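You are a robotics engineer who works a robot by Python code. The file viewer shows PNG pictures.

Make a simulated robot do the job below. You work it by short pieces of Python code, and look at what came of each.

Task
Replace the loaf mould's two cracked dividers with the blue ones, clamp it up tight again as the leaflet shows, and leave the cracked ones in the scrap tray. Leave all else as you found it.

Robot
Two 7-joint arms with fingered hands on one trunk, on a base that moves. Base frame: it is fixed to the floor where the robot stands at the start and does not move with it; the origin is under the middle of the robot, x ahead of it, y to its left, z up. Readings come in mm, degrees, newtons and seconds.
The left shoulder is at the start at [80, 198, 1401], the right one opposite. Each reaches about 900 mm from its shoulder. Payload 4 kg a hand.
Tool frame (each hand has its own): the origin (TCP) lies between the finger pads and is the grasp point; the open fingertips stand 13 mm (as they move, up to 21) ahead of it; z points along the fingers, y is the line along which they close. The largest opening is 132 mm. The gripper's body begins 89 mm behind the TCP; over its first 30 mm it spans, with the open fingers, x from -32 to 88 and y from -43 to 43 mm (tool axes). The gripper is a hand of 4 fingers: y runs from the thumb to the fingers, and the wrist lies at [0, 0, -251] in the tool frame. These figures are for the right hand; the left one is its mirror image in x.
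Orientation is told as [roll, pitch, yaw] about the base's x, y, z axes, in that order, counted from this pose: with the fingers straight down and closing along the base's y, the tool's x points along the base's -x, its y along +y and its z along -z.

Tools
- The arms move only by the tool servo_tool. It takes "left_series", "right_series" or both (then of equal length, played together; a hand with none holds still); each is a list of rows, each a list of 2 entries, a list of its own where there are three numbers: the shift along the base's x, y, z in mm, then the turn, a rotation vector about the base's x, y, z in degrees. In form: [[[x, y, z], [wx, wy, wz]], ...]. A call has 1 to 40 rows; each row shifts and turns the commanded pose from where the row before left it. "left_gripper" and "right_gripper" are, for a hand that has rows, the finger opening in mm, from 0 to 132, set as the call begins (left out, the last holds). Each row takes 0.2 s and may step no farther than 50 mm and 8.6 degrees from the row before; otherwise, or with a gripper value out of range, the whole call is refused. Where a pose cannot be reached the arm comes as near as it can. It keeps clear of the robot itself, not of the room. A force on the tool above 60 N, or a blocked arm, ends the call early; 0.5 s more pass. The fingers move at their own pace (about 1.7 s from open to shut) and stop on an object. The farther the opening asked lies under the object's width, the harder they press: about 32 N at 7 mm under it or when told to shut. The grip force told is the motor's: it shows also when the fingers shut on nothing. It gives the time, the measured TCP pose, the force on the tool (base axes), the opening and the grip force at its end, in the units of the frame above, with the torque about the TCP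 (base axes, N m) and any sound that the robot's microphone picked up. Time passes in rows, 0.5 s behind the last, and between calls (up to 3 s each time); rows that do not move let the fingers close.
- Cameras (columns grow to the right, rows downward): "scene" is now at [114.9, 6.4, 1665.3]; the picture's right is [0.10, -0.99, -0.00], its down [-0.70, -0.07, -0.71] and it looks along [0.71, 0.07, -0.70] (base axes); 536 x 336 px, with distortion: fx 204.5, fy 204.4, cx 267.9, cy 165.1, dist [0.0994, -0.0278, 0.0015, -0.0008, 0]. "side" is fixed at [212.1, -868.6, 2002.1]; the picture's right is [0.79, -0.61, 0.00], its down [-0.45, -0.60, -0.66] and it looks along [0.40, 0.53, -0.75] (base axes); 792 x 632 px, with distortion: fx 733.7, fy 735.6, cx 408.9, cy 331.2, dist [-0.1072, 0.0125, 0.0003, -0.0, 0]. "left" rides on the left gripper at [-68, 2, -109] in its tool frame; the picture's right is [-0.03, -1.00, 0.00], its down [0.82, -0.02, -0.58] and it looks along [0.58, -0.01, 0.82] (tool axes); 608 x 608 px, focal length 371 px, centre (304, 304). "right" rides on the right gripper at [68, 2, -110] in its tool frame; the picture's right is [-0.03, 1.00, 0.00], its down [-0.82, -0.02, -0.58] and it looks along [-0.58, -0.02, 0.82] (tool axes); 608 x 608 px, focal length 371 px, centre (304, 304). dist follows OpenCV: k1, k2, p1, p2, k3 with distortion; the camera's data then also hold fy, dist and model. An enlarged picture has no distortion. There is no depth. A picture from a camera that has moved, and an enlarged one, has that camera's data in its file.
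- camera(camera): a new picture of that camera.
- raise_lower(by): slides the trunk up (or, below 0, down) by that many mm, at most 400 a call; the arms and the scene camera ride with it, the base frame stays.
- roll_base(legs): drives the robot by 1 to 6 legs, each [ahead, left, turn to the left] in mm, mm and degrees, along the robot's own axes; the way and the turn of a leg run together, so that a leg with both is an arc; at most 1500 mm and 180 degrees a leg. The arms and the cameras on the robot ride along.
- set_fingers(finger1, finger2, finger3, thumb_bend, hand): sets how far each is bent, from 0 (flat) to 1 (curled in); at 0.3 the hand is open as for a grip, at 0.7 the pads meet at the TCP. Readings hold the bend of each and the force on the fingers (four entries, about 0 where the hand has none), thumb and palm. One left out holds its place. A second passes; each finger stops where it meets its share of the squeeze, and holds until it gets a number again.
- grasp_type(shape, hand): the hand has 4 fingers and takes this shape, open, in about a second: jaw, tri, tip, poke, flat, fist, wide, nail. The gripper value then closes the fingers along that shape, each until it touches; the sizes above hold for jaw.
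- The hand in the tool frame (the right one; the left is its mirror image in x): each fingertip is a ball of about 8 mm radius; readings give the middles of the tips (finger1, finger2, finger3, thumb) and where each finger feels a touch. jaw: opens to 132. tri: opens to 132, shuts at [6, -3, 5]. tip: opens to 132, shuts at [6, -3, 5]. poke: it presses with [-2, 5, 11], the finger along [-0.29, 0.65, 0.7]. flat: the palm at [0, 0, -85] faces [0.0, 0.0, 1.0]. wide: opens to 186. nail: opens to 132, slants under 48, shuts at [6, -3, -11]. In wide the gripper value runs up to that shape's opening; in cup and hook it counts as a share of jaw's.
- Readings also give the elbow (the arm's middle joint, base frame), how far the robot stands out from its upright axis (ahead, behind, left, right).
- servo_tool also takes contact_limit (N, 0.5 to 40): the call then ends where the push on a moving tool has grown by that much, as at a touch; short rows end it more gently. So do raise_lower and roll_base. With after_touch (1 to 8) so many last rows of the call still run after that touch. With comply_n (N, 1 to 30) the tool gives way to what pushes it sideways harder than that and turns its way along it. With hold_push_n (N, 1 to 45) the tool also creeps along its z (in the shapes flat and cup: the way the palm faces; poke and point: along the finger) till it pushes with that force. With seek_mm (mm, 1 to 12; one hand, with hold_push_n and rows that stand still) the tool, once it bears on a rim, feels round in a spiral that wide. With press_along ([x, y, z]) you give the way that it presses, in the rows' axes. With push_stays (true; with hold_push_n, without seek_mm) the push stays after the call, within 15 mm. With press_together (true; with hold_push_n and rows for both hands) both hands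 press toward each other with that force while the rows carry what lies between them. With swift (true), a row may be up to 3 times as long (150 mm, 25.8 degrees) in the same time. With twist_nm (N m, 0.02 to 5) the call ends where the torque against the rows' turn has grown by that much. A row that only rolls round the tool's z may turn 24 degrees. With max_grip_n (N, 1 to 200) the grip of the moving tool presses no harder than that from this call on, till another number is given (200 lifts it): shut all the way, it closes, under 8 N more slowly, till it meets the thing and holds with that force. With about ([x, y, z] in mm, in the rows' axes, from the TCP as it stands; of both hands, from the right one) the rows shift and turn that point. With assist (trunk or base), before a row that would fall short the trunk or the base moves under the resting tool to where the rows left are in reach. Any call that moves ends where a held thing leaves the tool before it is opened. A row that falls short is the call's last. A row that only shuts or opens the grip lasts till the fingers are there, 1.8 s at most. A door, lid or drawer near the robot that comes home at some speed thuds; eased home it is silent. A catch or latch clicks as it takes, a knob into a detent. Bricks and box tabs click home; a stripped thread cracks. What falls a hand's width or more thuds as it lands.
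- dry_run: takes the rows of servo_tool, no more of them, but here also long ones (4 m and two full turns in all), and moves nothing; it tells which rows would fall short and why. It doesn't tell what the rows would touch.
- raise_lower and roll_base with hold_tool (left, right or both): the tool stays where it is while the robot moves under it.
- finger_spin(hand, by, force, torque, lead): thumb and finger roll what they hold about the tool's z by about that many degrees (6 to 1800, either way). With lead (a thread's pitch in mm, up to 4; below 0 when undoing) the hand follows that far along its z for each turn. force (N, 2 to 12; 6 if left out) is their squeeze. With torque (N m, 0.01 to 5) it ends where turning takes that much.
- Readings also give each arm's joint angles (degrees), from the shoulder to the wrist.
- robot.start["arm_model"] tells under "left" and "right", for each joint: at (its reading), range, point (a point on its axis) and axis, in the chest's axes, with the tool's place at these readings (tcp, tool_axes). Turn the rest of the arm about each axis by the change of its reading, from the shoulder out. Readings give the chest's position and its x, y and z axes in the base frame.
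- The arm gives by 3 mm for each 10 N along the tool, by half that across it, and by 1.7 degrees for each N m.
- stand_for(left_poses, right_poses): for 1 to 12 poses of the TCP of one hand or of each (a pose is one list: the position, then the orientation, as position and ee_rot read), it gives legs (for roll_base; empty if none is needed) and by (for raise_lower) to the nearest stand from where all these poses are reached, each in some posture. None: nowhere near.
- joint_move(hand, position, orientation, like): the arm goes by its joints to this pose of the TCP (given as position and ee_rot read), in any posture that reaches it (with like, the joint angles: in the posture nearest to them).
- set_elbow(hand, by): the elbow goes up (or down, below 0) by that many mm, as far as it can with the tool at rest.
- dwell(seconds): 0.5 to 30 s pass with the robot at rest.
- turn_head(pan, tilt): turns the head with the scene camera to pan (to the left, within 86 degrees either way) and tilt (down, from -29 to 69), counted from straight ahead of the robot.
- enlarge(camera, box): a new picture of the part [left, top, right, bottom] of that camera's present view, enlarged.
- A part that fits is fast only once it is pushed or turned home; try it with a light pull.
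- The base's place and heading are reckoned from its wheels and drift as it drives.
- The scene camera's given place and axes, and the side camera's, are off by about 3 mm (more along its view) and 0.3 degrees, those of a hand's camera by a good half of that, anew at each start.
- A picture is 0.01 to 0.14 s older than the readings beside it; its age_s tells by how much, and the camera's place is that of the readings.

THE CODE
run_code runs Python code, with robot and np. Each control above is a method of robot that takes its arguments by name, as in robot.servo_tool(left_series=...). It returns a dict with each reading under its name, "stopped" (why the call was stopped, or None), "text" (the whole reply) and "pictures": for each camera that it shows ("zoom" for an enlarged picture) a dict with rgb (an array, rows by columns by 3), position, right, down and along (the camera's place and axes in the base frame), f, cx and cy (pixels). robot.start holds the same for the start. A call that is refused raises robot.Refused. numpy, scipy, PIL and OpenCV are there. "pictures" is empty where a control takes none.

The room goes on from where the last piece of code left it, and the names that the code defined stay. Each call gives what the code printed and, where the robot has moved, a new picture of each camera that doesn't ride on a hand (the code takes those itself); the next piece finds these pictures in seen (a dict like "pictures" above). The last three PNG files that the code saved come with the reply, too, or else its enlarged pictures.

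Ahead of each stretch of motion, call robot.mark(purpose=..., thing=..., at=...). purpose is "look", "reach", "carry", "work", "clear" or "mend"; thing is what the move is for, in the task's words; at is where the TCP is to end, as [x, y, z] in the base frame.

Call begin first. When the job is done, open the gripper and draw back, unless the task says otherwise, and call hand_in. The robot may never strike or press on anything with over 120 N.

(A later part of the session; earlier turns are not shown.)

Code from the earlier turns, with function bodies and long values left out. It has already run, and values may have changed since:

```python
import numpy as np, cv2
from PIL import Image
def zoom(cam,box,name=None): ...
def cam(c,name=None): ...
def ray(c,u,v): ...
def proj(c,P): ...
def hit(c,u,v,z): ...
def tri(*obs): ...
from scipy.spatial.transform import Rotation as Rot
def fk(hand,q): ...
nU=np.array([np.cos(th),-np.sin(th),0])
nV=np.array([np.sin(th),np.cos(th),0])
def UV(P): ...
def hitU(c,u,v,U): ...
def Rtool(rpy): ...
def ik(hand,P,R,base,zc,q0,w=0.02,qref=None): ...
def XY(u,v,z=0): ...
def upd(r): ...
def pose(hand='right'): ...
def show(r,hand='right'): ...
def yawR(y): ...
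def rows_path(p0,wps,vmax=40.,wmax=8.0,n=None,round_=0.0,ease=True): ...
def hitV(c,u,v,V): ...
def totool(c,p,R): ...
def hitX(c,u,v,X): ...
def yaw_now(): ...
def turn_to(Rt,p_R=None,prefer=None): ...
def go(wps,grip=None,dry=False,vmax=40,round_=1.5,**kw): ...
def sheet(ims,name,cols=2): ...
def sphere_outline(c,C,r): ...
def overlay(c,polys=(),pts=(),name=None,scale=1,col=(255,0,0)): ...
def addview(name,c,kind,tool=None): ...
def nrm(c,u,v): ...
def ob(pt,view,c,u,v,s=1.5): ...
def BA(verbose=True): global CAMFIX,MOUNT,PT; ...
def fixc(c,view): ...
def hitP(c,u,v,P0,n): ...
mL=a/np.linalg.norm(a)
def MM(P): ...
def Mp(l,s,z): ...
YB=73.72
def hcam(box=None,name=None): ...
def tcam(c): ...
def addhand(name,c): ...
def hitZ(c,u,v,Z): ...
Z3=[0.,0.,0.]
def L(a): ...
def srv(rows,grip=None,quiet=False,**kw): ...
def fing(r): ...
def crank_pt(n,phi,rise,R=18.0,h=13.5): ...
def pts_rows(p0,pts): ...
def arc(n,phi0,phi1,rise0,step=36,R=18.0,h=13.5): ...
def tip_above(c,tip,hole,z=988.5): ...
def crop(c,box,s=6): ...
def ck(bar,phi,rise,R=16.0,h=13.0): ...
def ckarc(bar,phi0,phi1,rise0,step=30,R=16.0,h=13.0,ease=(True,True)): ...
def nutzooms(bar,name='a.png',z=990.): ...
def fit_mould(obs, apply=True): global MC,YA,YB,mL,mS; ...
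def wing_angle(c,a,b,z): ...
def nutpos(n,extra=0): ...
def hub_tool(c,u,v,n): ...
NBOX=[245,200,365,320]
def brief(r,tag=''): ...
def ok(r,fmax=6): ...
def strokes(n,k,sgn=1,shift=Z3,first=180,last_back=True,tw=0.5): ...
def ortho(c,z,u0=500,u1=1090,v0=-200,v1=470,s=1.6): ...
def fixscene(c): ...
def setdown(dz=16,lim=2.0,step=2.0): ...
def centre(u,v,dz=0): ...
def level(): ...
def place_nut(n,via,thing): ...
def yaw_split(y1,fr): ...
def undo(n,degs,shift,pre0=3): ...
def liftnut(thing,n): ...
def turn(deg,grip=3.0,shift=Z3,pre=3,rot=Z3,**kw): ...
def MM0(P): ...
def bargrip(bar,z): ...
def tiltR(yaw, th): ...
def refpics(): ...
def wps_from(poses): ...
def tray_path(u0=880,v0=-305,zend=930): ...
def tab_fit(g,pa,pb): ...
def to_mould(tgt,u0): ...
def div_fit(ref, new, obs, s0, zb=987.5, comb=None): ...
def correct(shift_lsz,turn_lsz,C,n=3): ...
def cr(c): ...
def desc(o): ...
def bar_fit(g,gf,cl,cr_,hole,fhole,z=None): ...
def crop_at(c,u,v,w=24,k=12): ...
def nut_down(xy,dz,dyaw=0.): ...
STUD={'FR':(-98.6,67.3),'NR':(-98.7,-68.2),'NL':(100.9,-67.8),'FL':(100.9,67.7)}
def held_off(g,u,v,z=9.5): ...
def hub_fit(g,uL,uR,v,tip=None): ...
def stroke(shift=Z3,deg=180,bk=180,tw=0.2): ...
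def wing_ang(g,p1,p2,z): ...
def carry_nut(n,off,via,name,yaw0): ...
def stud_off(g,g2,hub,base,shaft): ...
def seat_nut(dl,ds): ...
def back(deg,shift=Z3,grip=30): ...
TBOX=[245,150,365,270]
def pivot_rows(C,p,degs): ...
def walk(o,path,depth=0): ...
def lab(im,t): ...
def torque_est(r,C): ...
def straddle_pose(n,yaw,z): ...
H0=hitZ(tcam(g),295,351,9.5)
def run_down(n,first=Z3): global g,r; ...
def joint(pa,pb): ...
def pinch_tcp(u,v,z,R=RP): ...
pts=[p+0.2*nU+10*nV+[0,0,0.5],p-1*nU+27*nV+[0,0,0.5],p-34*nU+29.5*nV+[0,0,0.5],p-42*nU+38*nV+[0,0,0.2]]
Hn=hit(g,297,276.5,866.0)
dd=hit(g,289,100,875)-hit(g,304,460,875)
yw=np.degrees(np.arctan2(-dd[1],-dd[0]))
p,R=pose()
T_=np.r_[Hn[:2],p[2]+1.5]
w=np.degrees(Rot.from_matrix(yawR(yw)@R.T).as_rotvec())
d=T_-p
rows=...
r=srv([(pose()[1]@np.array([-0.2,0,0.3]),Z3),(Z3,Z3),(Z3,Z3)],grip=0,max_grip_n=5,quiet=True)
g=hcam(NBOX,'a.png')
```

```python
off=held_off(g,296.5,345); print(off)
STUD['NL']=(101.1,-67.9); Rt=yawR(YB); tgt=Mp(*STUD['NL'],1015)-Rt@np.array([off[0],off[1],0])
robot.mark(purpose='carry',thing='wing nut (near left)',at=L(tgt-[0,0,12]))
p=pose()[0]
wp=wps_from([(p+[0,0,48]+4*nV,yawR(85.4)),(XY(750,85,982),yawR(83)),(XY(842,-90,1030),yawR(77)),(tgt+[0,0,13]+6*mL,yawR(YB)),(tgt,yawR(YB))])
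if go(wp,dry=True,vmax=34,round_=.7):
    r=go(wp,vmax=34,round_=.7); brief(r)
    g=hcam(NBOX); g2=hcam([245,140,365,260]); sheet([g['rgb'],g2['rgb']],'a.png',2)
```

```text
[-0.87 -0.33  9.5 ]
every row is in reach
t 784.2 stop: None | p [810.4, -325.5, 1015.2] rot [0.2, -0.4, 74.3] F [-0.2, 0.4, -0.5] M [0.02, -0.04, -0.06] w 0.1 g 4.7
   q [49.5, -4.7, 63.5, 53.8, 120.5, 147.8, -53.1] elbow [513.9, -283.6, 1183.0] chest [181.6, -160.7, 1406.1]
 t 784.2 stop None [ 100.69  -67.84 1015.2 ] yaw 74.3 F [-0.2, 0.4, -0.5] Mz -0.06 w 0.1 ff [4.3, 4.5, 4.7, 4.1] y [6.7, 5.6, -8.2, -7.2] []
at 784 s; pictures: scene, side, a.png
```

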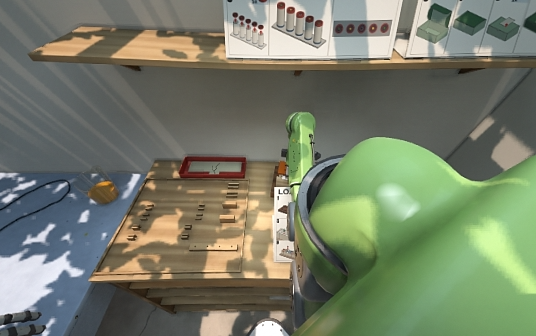

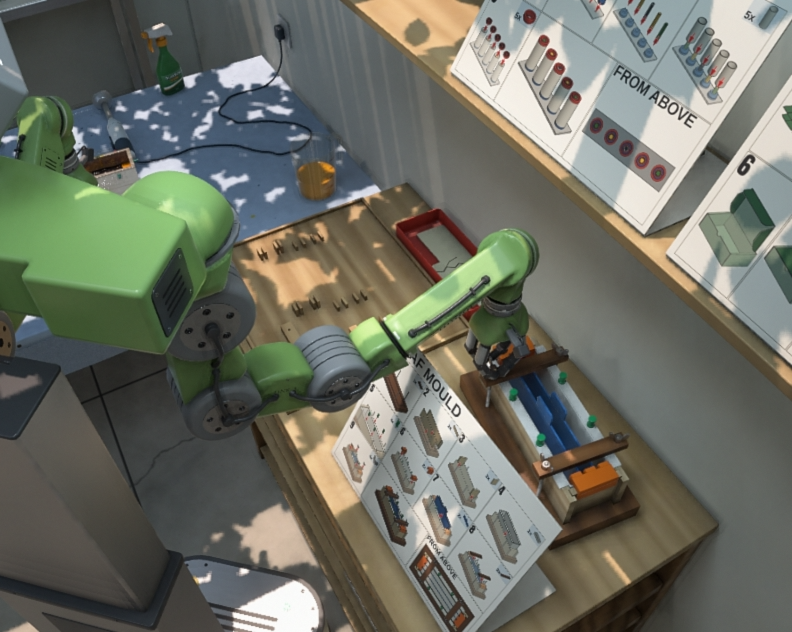

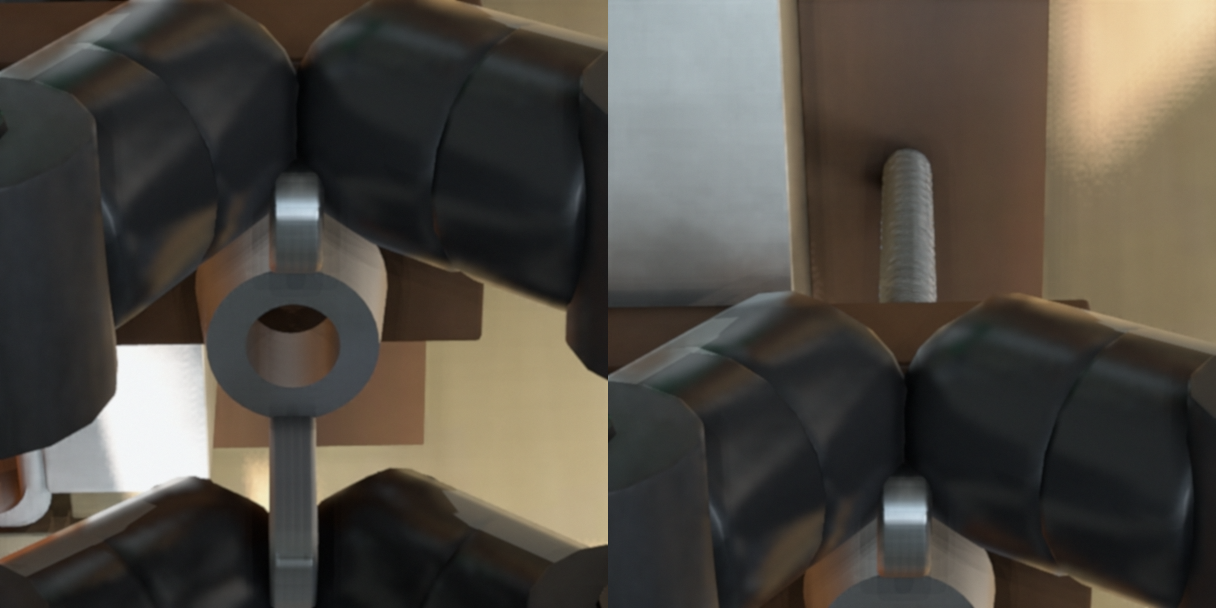

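```python
H=hub_fit(g,207,380,345.5)
d=stud_off(g,g2,(293.5,345.5),(299.5,163),(300.5,300))
print('bar edges',MM(hit(g2,300,364,981)),MM(hit(g,160,344,981)),MM(hit(g,450,341,981)), 'level',level())
```

```text
hub [-1.58 -0.57 10.66]
hub [ 101.68  -67.34 1005.7 ] base [102.61 -67.87 885.  ] shaft [103.99 -67.9  929.  ]
offset l,s [ 0.93 -0.6 ]
bar edges [ 90.25 -68.05 981.  ] [115.68 -55.44 981.  ] [115.89 -80.52 981.  ] level [-0.44 -0.08 -0.  ]
at 784 s; pictures: none, as the robot has not moved
```

```python
r=seat_nut(0.8,-0.6)
g=hcam(NBOX,'a.png')
```

```text
t 786.4 stop None [ 102.38  -69.57 1001.9 ] yaw 74.3 F [0.5, 0.0, -0.8] Mz -0.01 w 0.1 ff [3.8, 3.3, 3.7, 4.6] y [5.4, 4.0, -6.9, -5.5] []
at 786 s; pictures: scene, side, a.png
```

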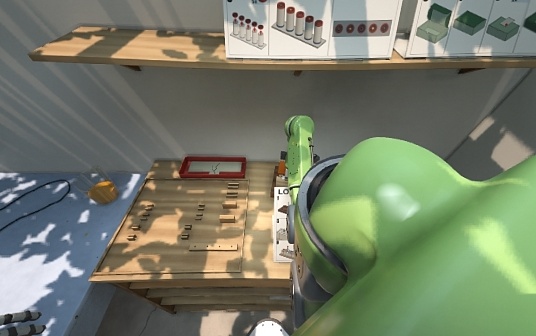

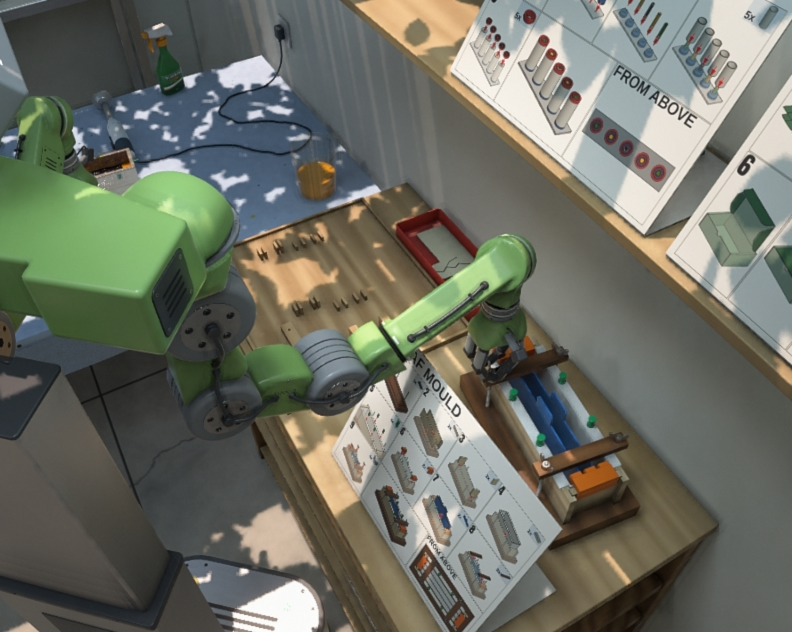

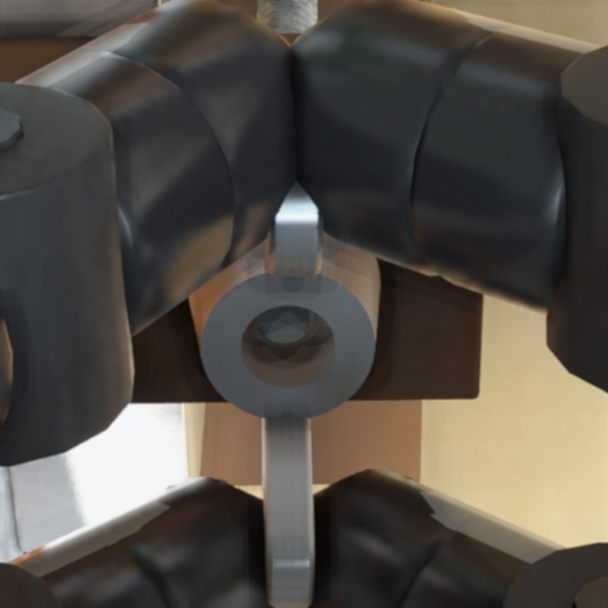

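```python
H=hub_fit(g,201,375,346,(286,322))
robot.mark(purpose='work',thing='wing nut (near left)',at=L(Mp(*STUD['NL'],999.5)))
R=pose()[1]
r=turn(-180,grip=3.0,shift=R@np.array([-0.6,-0.85,1.0]),pre=3,max_grip_n=10); g=hcam(NBOX); ims=[g['rgb']]
if ok(r):
    r=back(184,shift=np.array([0,0,-0.5])); g1=hcam(NBOX); ims.append(g1['rgb'])
sheet(ims,'a.png',2)
```

```text
hub [-1.21 -0.95  9.96] tip above hub -3.51
turn t 789.3 stop None [ 102.81  -69.18 1001.3 ] yaw -105.8 F [0.6, -0.4, -0.6] Mz 0.01 w 3.4 ff [0.0, 2.0, 0.8, 1.4] y [9.1, 7.2, -8.1, -7.5] []
back t 792.3 stop None [ 102.75  -69.37 1001.1 ] yaw 78.2 F [-0.9, -0.1, -0.2] Mz -0.03 w 30.7 ff [0.0, 0.0, 0.0, 0.0] y [22.6, 22.8, -23.2, -22.5] []
at 792 s; pictures: scene, side, a.png
```

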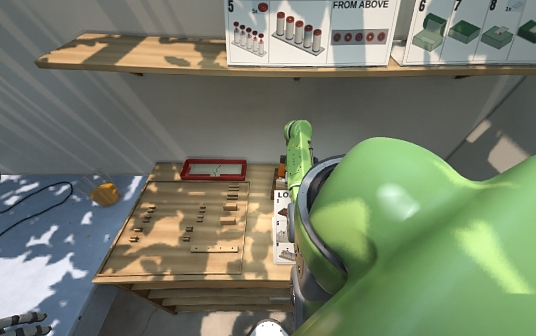

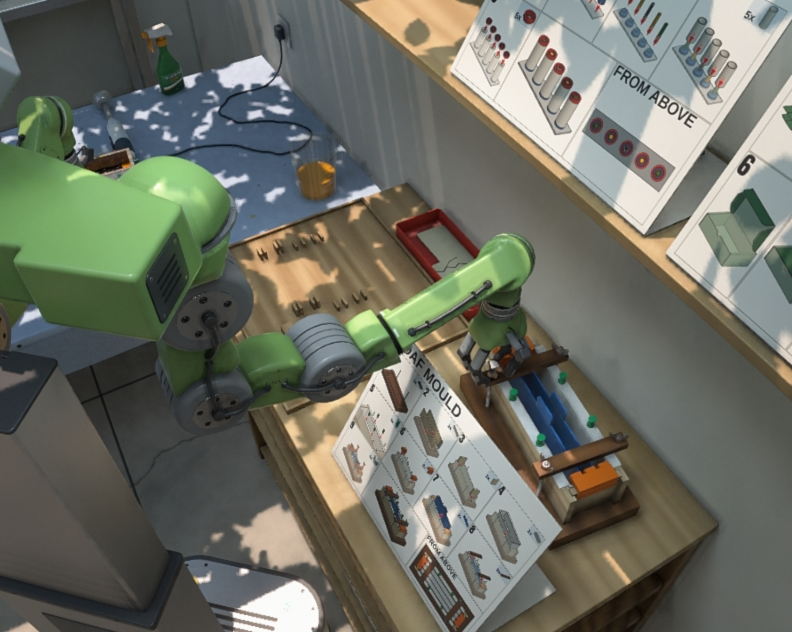

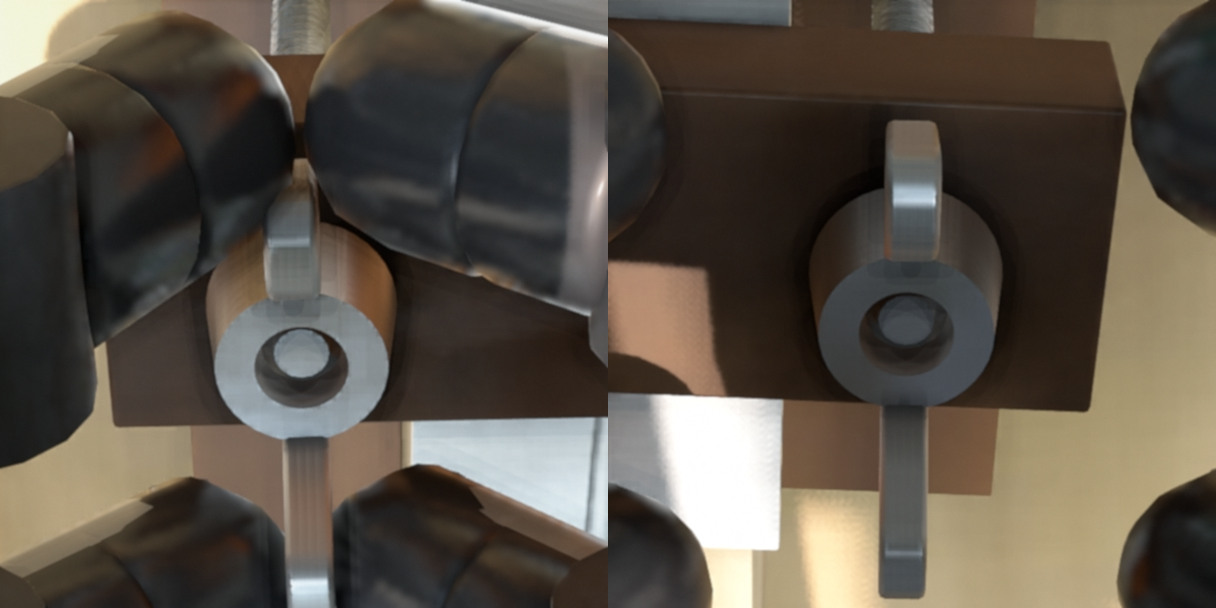

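```python
H=hub_fit(g1,210,387.5,333,(297.5,319))
run_down(3,pose()[1]@np.array([1.25,-0.1,-0.4]))
```

```text
hub [ 0.85 -0.12  8.18] tip above hub -2.01
turn t 794.3 stop stopped in row 8 (right hand): the held thing left the tool; the commanded pose is now the measured one [ 100.65  -67.62 1001.1 ] yaw -2.2 F [-0.5, 0.3, 0.5] Mz -0.01 w 4.2 ff [0.0, 0.0, 0.0, 0.0] y [9.2, 10.4, -9.8, -10.1] []
rest t 796.0 stop None [ 101.04  -67.73 1000.3 ] yaw -105.8 F [0.1, -1.7, -0.3] Mz 0.01 w 3.8 ff [0.6, 0.1, 1.6, 0.0] y [9.8, 10.4, -9.8, -10.1] []
back t 799.1 stop None [101.57 -67.68 999.8 ] yaw 78.5 F [0.7, 0.4, -0.2] Mz -0.01 w 31.1 ff [0.0, 0.0, 0.0, 0.0] y [24.0, 23.4, -23.5, -23.3] []
turn t 803.0 stop None [ 100.9   -67.48 1000.1 ] yaw -105.9 F [-0.1, -0.4, 0.3] Mz 0.02 w 3.5 ff [0.9, 0.1, 1.7, 0.0] y [10.7, 10.0, -10.7, -10.0] []
back t 806.1 stop None [ 101.64  -67.8  1001.  ] yaw 78.3 F [0.2, -0.3, 1.5] Mz 0.01 w 29.9 ff [0.1, 0.0, 0.1, 0.1] y [22.5, 22.7, -22.6, -22.4] []
turn t 809.5 stop None [ 101.65  -68.12 1000.5 ] yaw -105.9 F [-0.5, -1.0, 0.4] Mz 0.04 w 3.6 ff [1.0, 0.1, 1.9, 0.0] y [10.7, 9.9, -10.2, -10.2] []
back t 812.6 stop None [ 101.35  -67.72 1000.5 ] yaw 78.3 F [-0.4, -0.4, -0.4] Mz 0.0 w 30.4 ff [0.1, 0.1, 0.0, 0.1] y [23.7, 23.1, -23.3, -23.3] []
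at 813 s; pictures: scene, side, a.png
```

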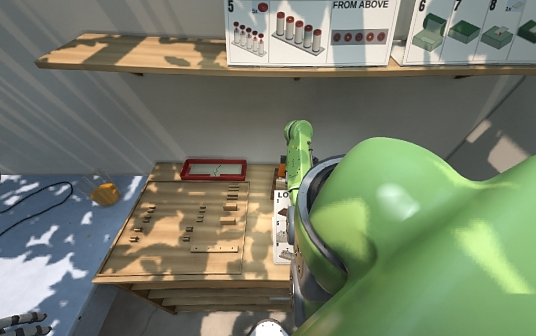

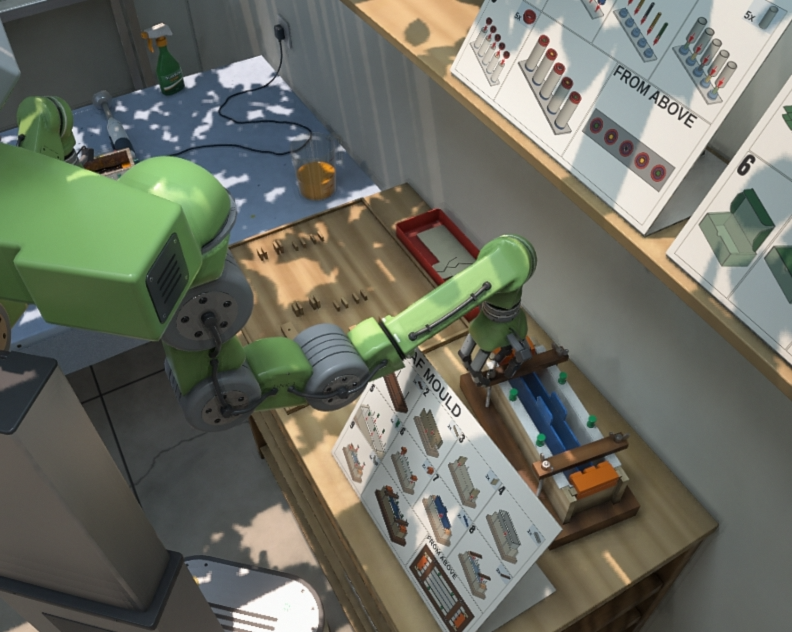

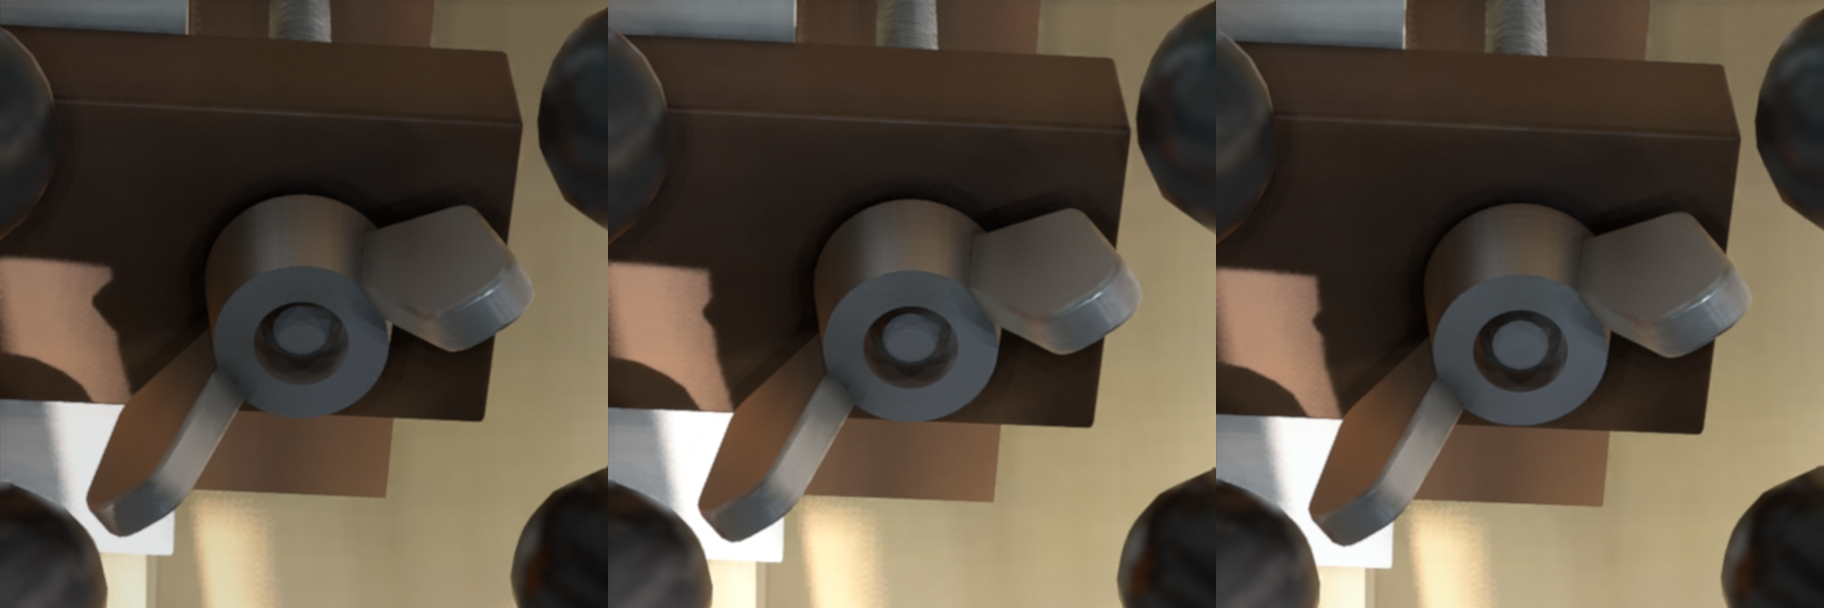

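```python
H=hub_fit(g,216,393,350.5,(304,344.5)); a=wing_ang(g,(490,318),(125,515),H[2]-8.5)
run_down(3,pose()[1]@np.array([-0.2,0.15,0]))
```

```text
hub [-0.35  0.26  7.79] tip above hub -0.85
wings ccw of hand by -58.9 len 28.9
turn t 816.1 stop None [101.06 -68.36 999.3 ] yaw -106.2 F [1.3, -1.5, -0.3] Mz 0.02 w 3.0 ff [0.8, 0.0, 1.8, 0.0] y [11.3, 9.8, -10.9, -10.6] []
back t 819.2 stop None [ 102.29  -67.36 1000.5 ] yaw 78.4 F [0.2, 0.4, 1.4] Mz 0.02 w 29.2 ff [0.0, 0.0, 0.0, 0.0] y [22.6, 22.6, -23.2, -23.0] []
turn t 822.7 stop None [101.53 -67.46 999.4 ] yaw -106.0 F [-0.7, -1.1, -1.2] Mz 0.05 w 3.8 ff [0.8, 0.1, 1.9, 0.0] y [10.3, 10.3, -10.6, -10.6] []
back t 825.8 stop None [101.87 -68.08 999.4 ] yaw 78.5 F [0.3, -0.2, -0.7] Mz 0.03 w 29.6 ff [0.0, 0.0, 0.1, 0.0] y [23.6, 23.0, -23.2, -23.0] []
turn t 829.3 stop None [102.07 -68.13 999.4 ] yaw -105.8 F [0.4, -1.8, -0.9] Mz 0.05 w 3.4 ff [0.8, 0.0, 1.8, 0.1] y [10.4, 9.8, -9.8, -9.7] []
back t 832.6 stop None [102.47 -67.83 997.8 ] yaw 78.4 F [-0.5, -0.4, 0.1] Mz -0.01 w 29.8 ff [0.0, 0.1, 0.0, 0.1] y [23.6, 22.6, -23.1, -23.4] []
at 833 s; pictures: scene, side, a.png
```

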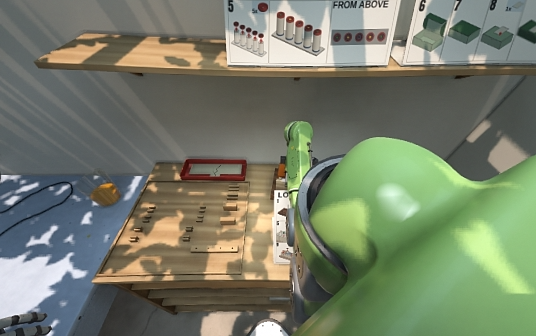

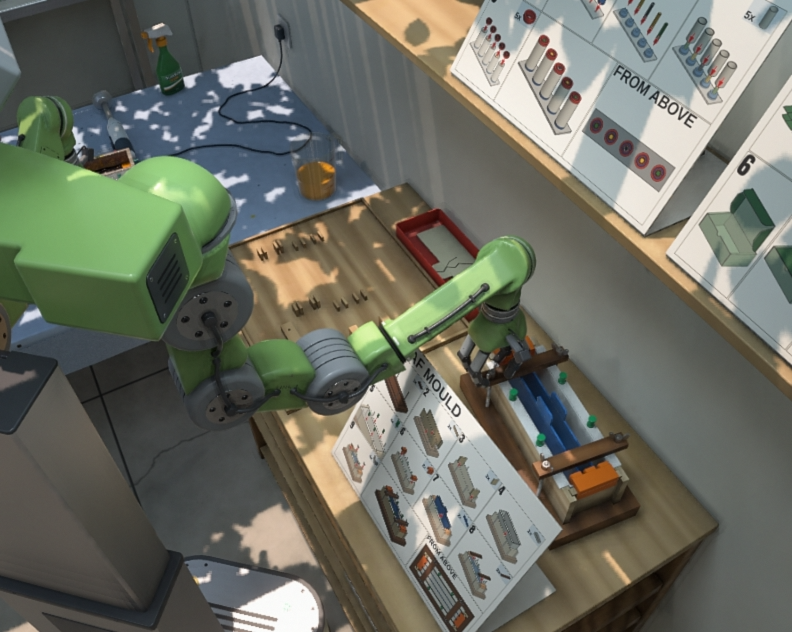

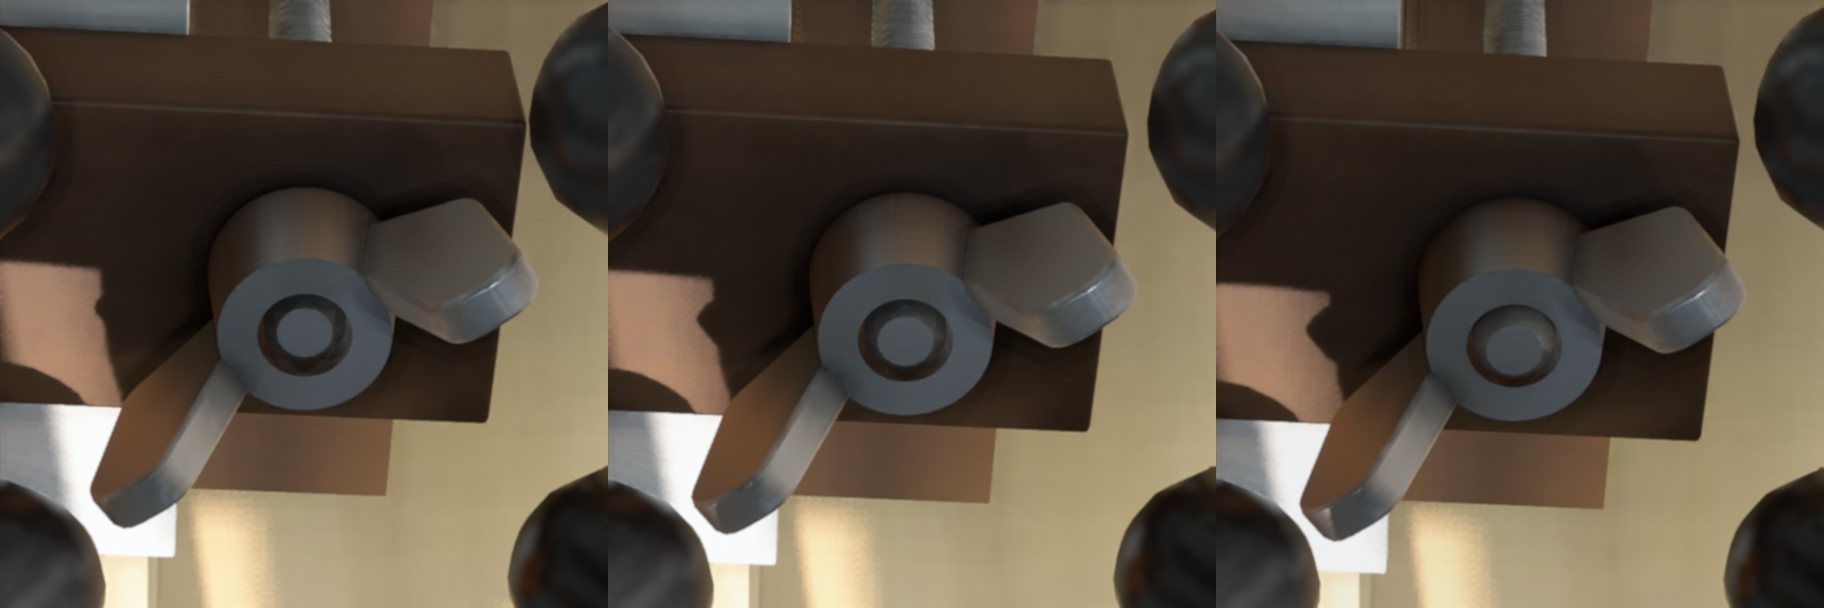

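```python
H=hub_fit(g,210.5,386.5,345,(298,350))
r=turn(-214,grip=4.0,twist_nm=0.15); g0=hcam(NBOX)
if ok(r):
    y1=yaw_now(); wing=y1-55+360; ytar=wing-36; print(y1,wing,ytar)
    tot=ytar-y1; n=int(np.ceil((tot-8-12)/23.5)); Rt=yawR(ytar); d=Rt@np.array([-17.9,0,0])+[0,0,-0.3]
    rows=[(Z3,Z3),(Z3,Z3),(Z3,(0,0,8))]+[(Z3,(0,0,(tot-20)/n))]*n+[(d*.15,(0,0,8)),(d*.35,(0,0,4)),(d*.35,Z3),(d*.15,Z3)]
    t=robot.dry_run(right_series=[[L(a_),L(b_)] for a_,b_ in rows])['text']; print(t.split('\n')[0])
    Image.fromarray(g0['rgb']).save('b.png')
```

```text
hub [-0.4  -0.17  8.67] tip above hub 0.71
turn t 836.4 stop None [102.05 -67.82 997.8 ] yaw -135.9 F [-0.2, -1.9, -0.1] Mz 0.02 w 5.5 ff [1.1, 0.1, 1.4, 0.0] y [9.5, 10.6, -9.4, -10.6] []
-135.9 169.1 133.1
every row is in reach
at 837 s; pictures: scene, side, b.png
```

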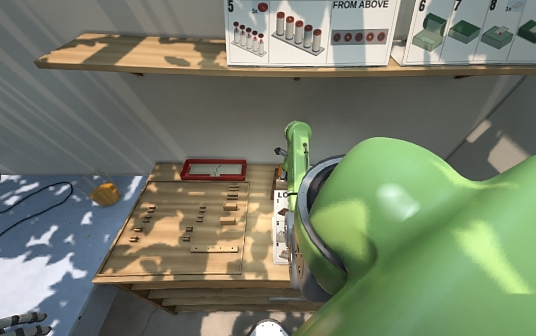

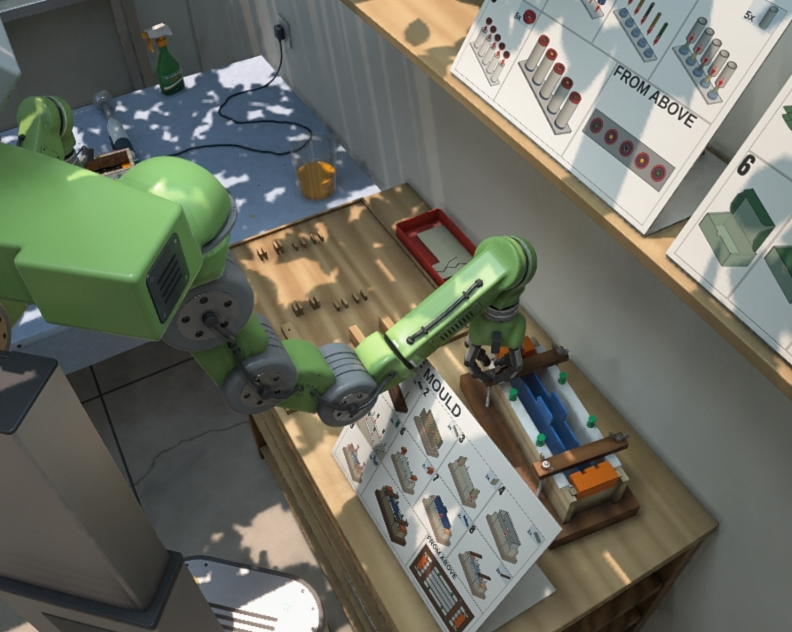

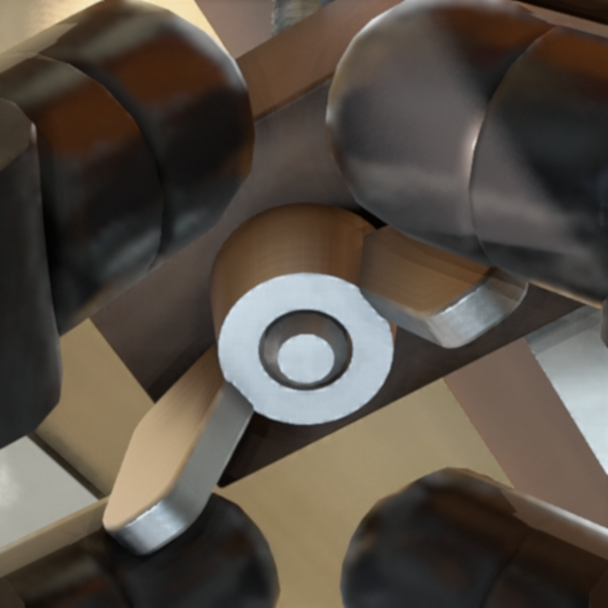

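```python
r=srv(rows,grip=30,quiet=True); brief(r); print(r['right_joint angles'])
g=hcam(TBOX,'a.png'); s=zoom('side',[465,315,595,415],'b.png')
```

```text
t 844.2 stop None [111.44 -83.31 998.7 ] yaw 133.4 F [0.1, 0.2, 0.1] Mz 0.0 w 31.3 ff [0.0, 0.0, 0.0, 0.0] y [23.3, 24.0, -23.3, -23.0] []
[47.5, -10.4, 67.2, 49.9, 128.5, 136.6, -101.9]
at 844 s; pictures: scene, side, a.png, b.png
```

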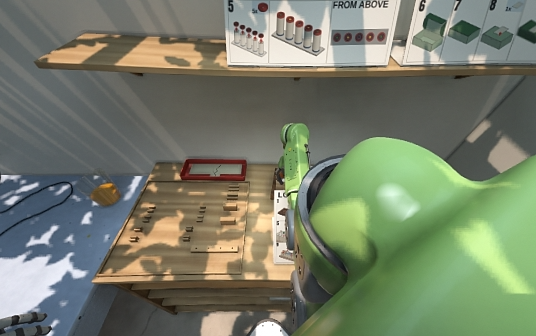

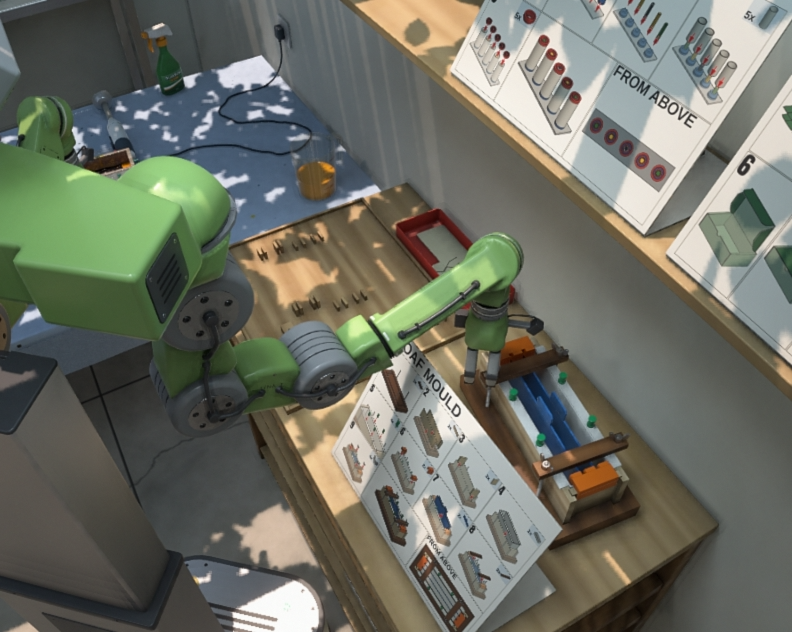

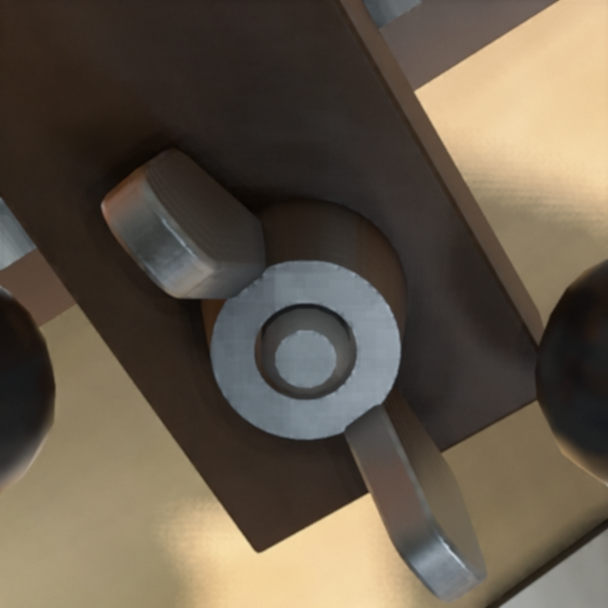

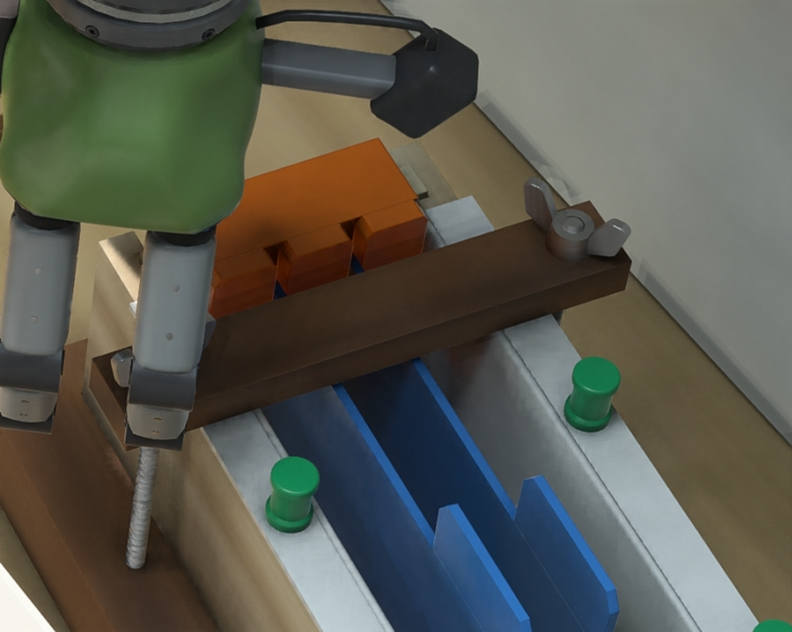

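```python
H=hub_fit(g,210.5,400.5,350,(305,358)); H=hitZ(tcam(g),305.5,350,9.5); a=wing_ang(g,(140,230),(445,580),1); print(H,H0,'wings',yaw_now()+a)
p,R=pose(); sh=R@np.array([H[0]-H0[0],H[1]-H0[1],0]); C=p+R@np.array([H[0],H[1],0])
rows=[(sh,Z3),(Z3,Z3)]+pivot_rows(C,p+sh,[-4,-7]+[-8]*22+[-6,-4])
print(robot.dry_run(right_series=[[L(a_),L(b_)] for a_,b_ in rows])['text'].split('\n')[0])
r=srv(rows,grip=13,max_grip_n=14,twist_nm=0.17,quiet=True); brief(r); fing(r); torque_est(r,C); print(r['right_joint angles'])
g=hcam(TBOX,'a.png'); s=zoom('side',[465,315,595,415],'b.png')
```

```text
hub [17.79  0.75  9.55] tip above hub 1.33
wings ccw of hand by 37.6 len 30.1
[17.82  0.75  9.5 ] [17.76  0.06  9.5 ] wings 170.95546439559982
every row is in reach
 t 851.3 stop None [ 88.11 -56.94 997.9 ] yaw -63.6 F [1.7, -1.7, 0.8] Mz 0.09 w 12.4 ff [3.3, 0.0, 0.0, 5.5] y [15.1, 13.8, -15.1, -13.9] []
   ff [3.3, 0.0, 0.0, 0.0, 5.5, 0.0] tips [[17.4, 15.1, 5.0], [-18.0, 13.8, 5.0], [-18.2, -15.1, 4.3], [16.8, -13.9, 5.0]] touch [[12.9, 11.4, 6.1], None, None, [23.4, -11.4, 5.1]] []
   torque about stud 0.105, by fingers 0.107
[50.8, 10.0, 28.9, 76.7, 113.6, 155.0, 77.0]
at 851 s; pictures: scene, side, a.png, b.png
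```

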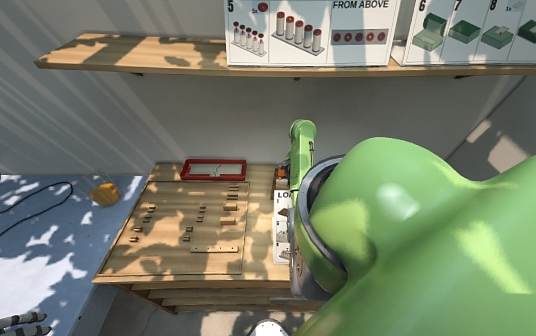

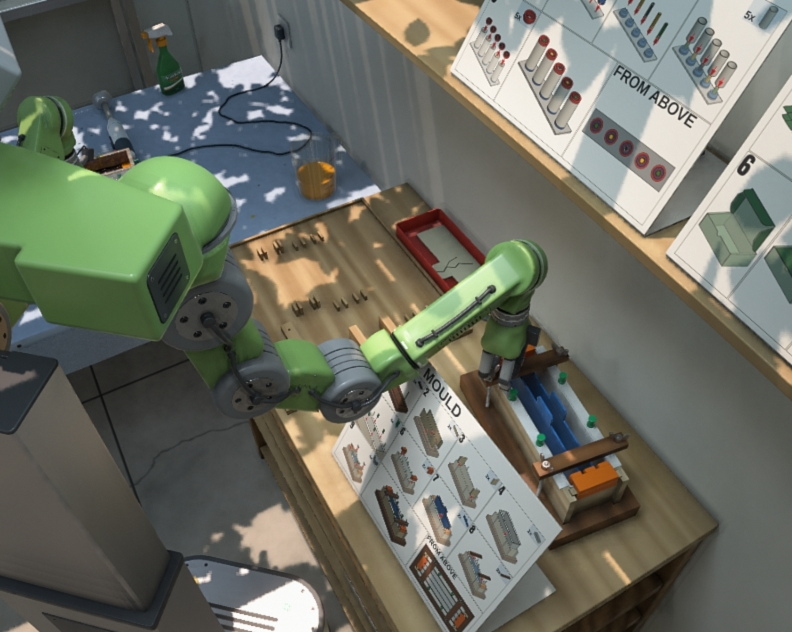

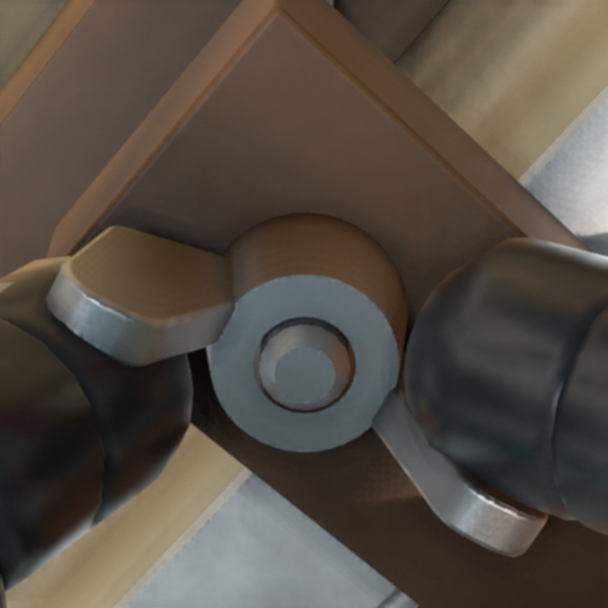

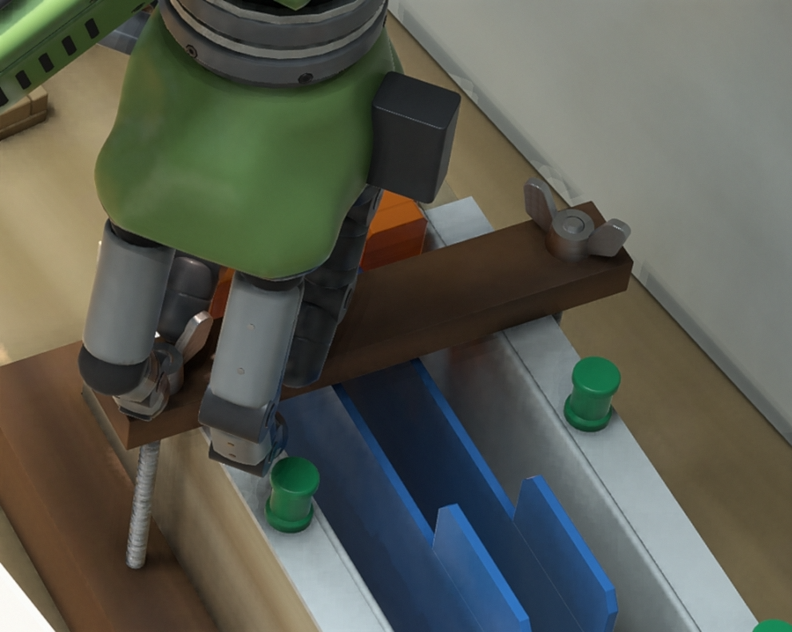

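```python
H=hitZ(tcam(g),304,363,9.5); p,R=pose(); C=p+R@np.array([H[0],H[1],0]); sh=R@np.array([(H[0]-H0[0])*.7,(H[1]-H0[1])*.7,0])
rows=pivot_rows(C,p+sh,[-3]+[-4]*12); rows[0]=(rows[0][0]+sh,rows[0][1])
r=srv(rows,twist_nm=0.12,quiet=True); brief(r); fing(r); torque_est(r,C)
g=hcam(TBOX,'a.png'); s=zoom('side',[465,315,595,415],'b.png')
```

```text
t 856.0 stop stopped in row 13 (right hand): the torque grew by the amount asked; the commanded pose is now the measured one [ 82.11 -69.16 998.4 ] yaw -108.0 F [-0.9, -3.1, 0.6] Mz 0.14 w 12.6 ff [5.4, 0.0, 0.0, 7.4] y [15.1, 13.8, -15.1, -14.2] []
   ff [5.4, 0.0, 0.0, 0.0, 7.4, 0.0] tips [[17.4, 15.1, 5.0], [-18.0, 13.8, 5.0], [-18.2, -15.1, 4.3], [19.6, -14.2, 5.0]] touch [[14.4, 10.9, 5.2], None, None, [24.2, -10.8, 4.7]] []
   torque about stud 0.144, by fingers 0.156
at 856 s; pictures: scene, side, a.png, b.png
```

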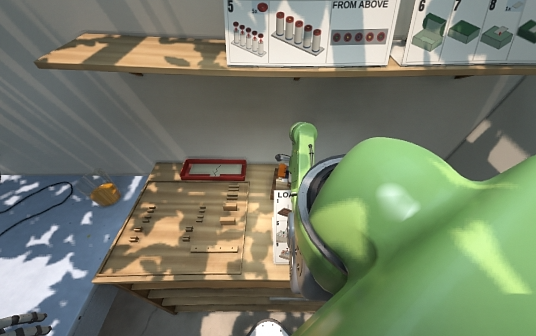

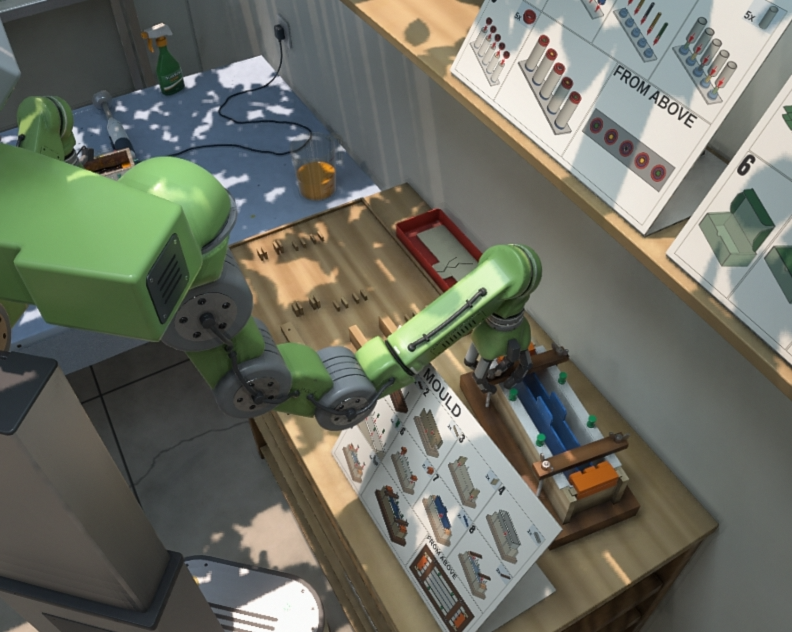

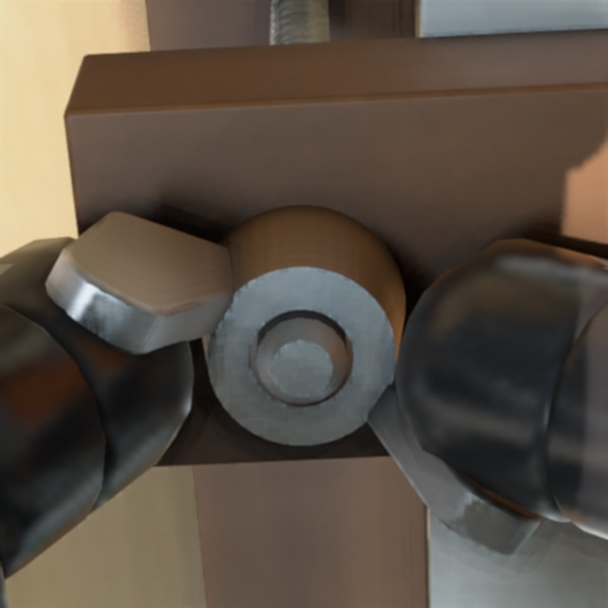

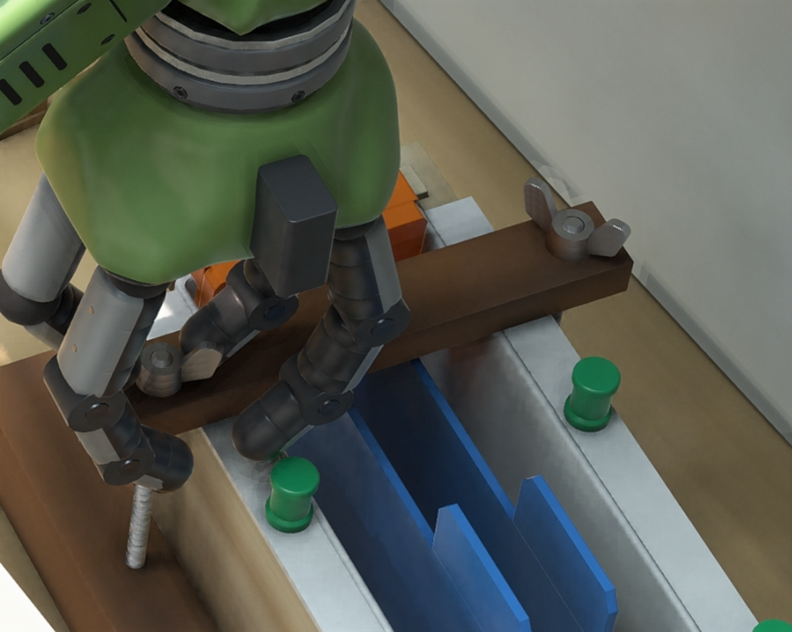

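```python
H=hitZ(tcam(g),302,355.5,9.5); p,R=pose(); C=p+R@np.array([H[0],H[1],0]); sh=R@np.array([(H[0]-H0[0])*.7,(H[1]-H0[1])*.7,0])
rows=pivot_rows(C,p+sh,[-4]*5); rows[0]=(rows[0][0]+sh,rows[0][1])
r=srv(rows,twist_nm=0.13,quiet=True); brief(r); fing(r); torque_est(r,C)
g=hcam(TBOX,'a.png')
```

```text
t 857.7 stop stopped in row 5 (right hand): the torque grew by the amount asked; the commanded pose is now the measured one [ 83.02 -74.31 997.1 ] yaw -122.1 F [-0.7, -1.0, 0.5] Mz 0.18 w 13.2 ff [8.0, 0.0, 0.0, 9.2] y [15.1, 13.8, -15.1, -14.2] []
   ff [8.0, 0.0, 0.0, 0.0, 9.2, 0.1] tips [[17.4, 15.1, 5.0], [-18.0, 13.8, 5.0], [-18.2, -15.1, 4.3], [19.6, -14.2, 5.0]] touch [[14.5, 12.0, 5.6], None, None, [22.9, -12.5, 5.0]] []
   torque about stud 0.181, by fingers 0.210
at 858 s; pictures: scene, side, a.png
```

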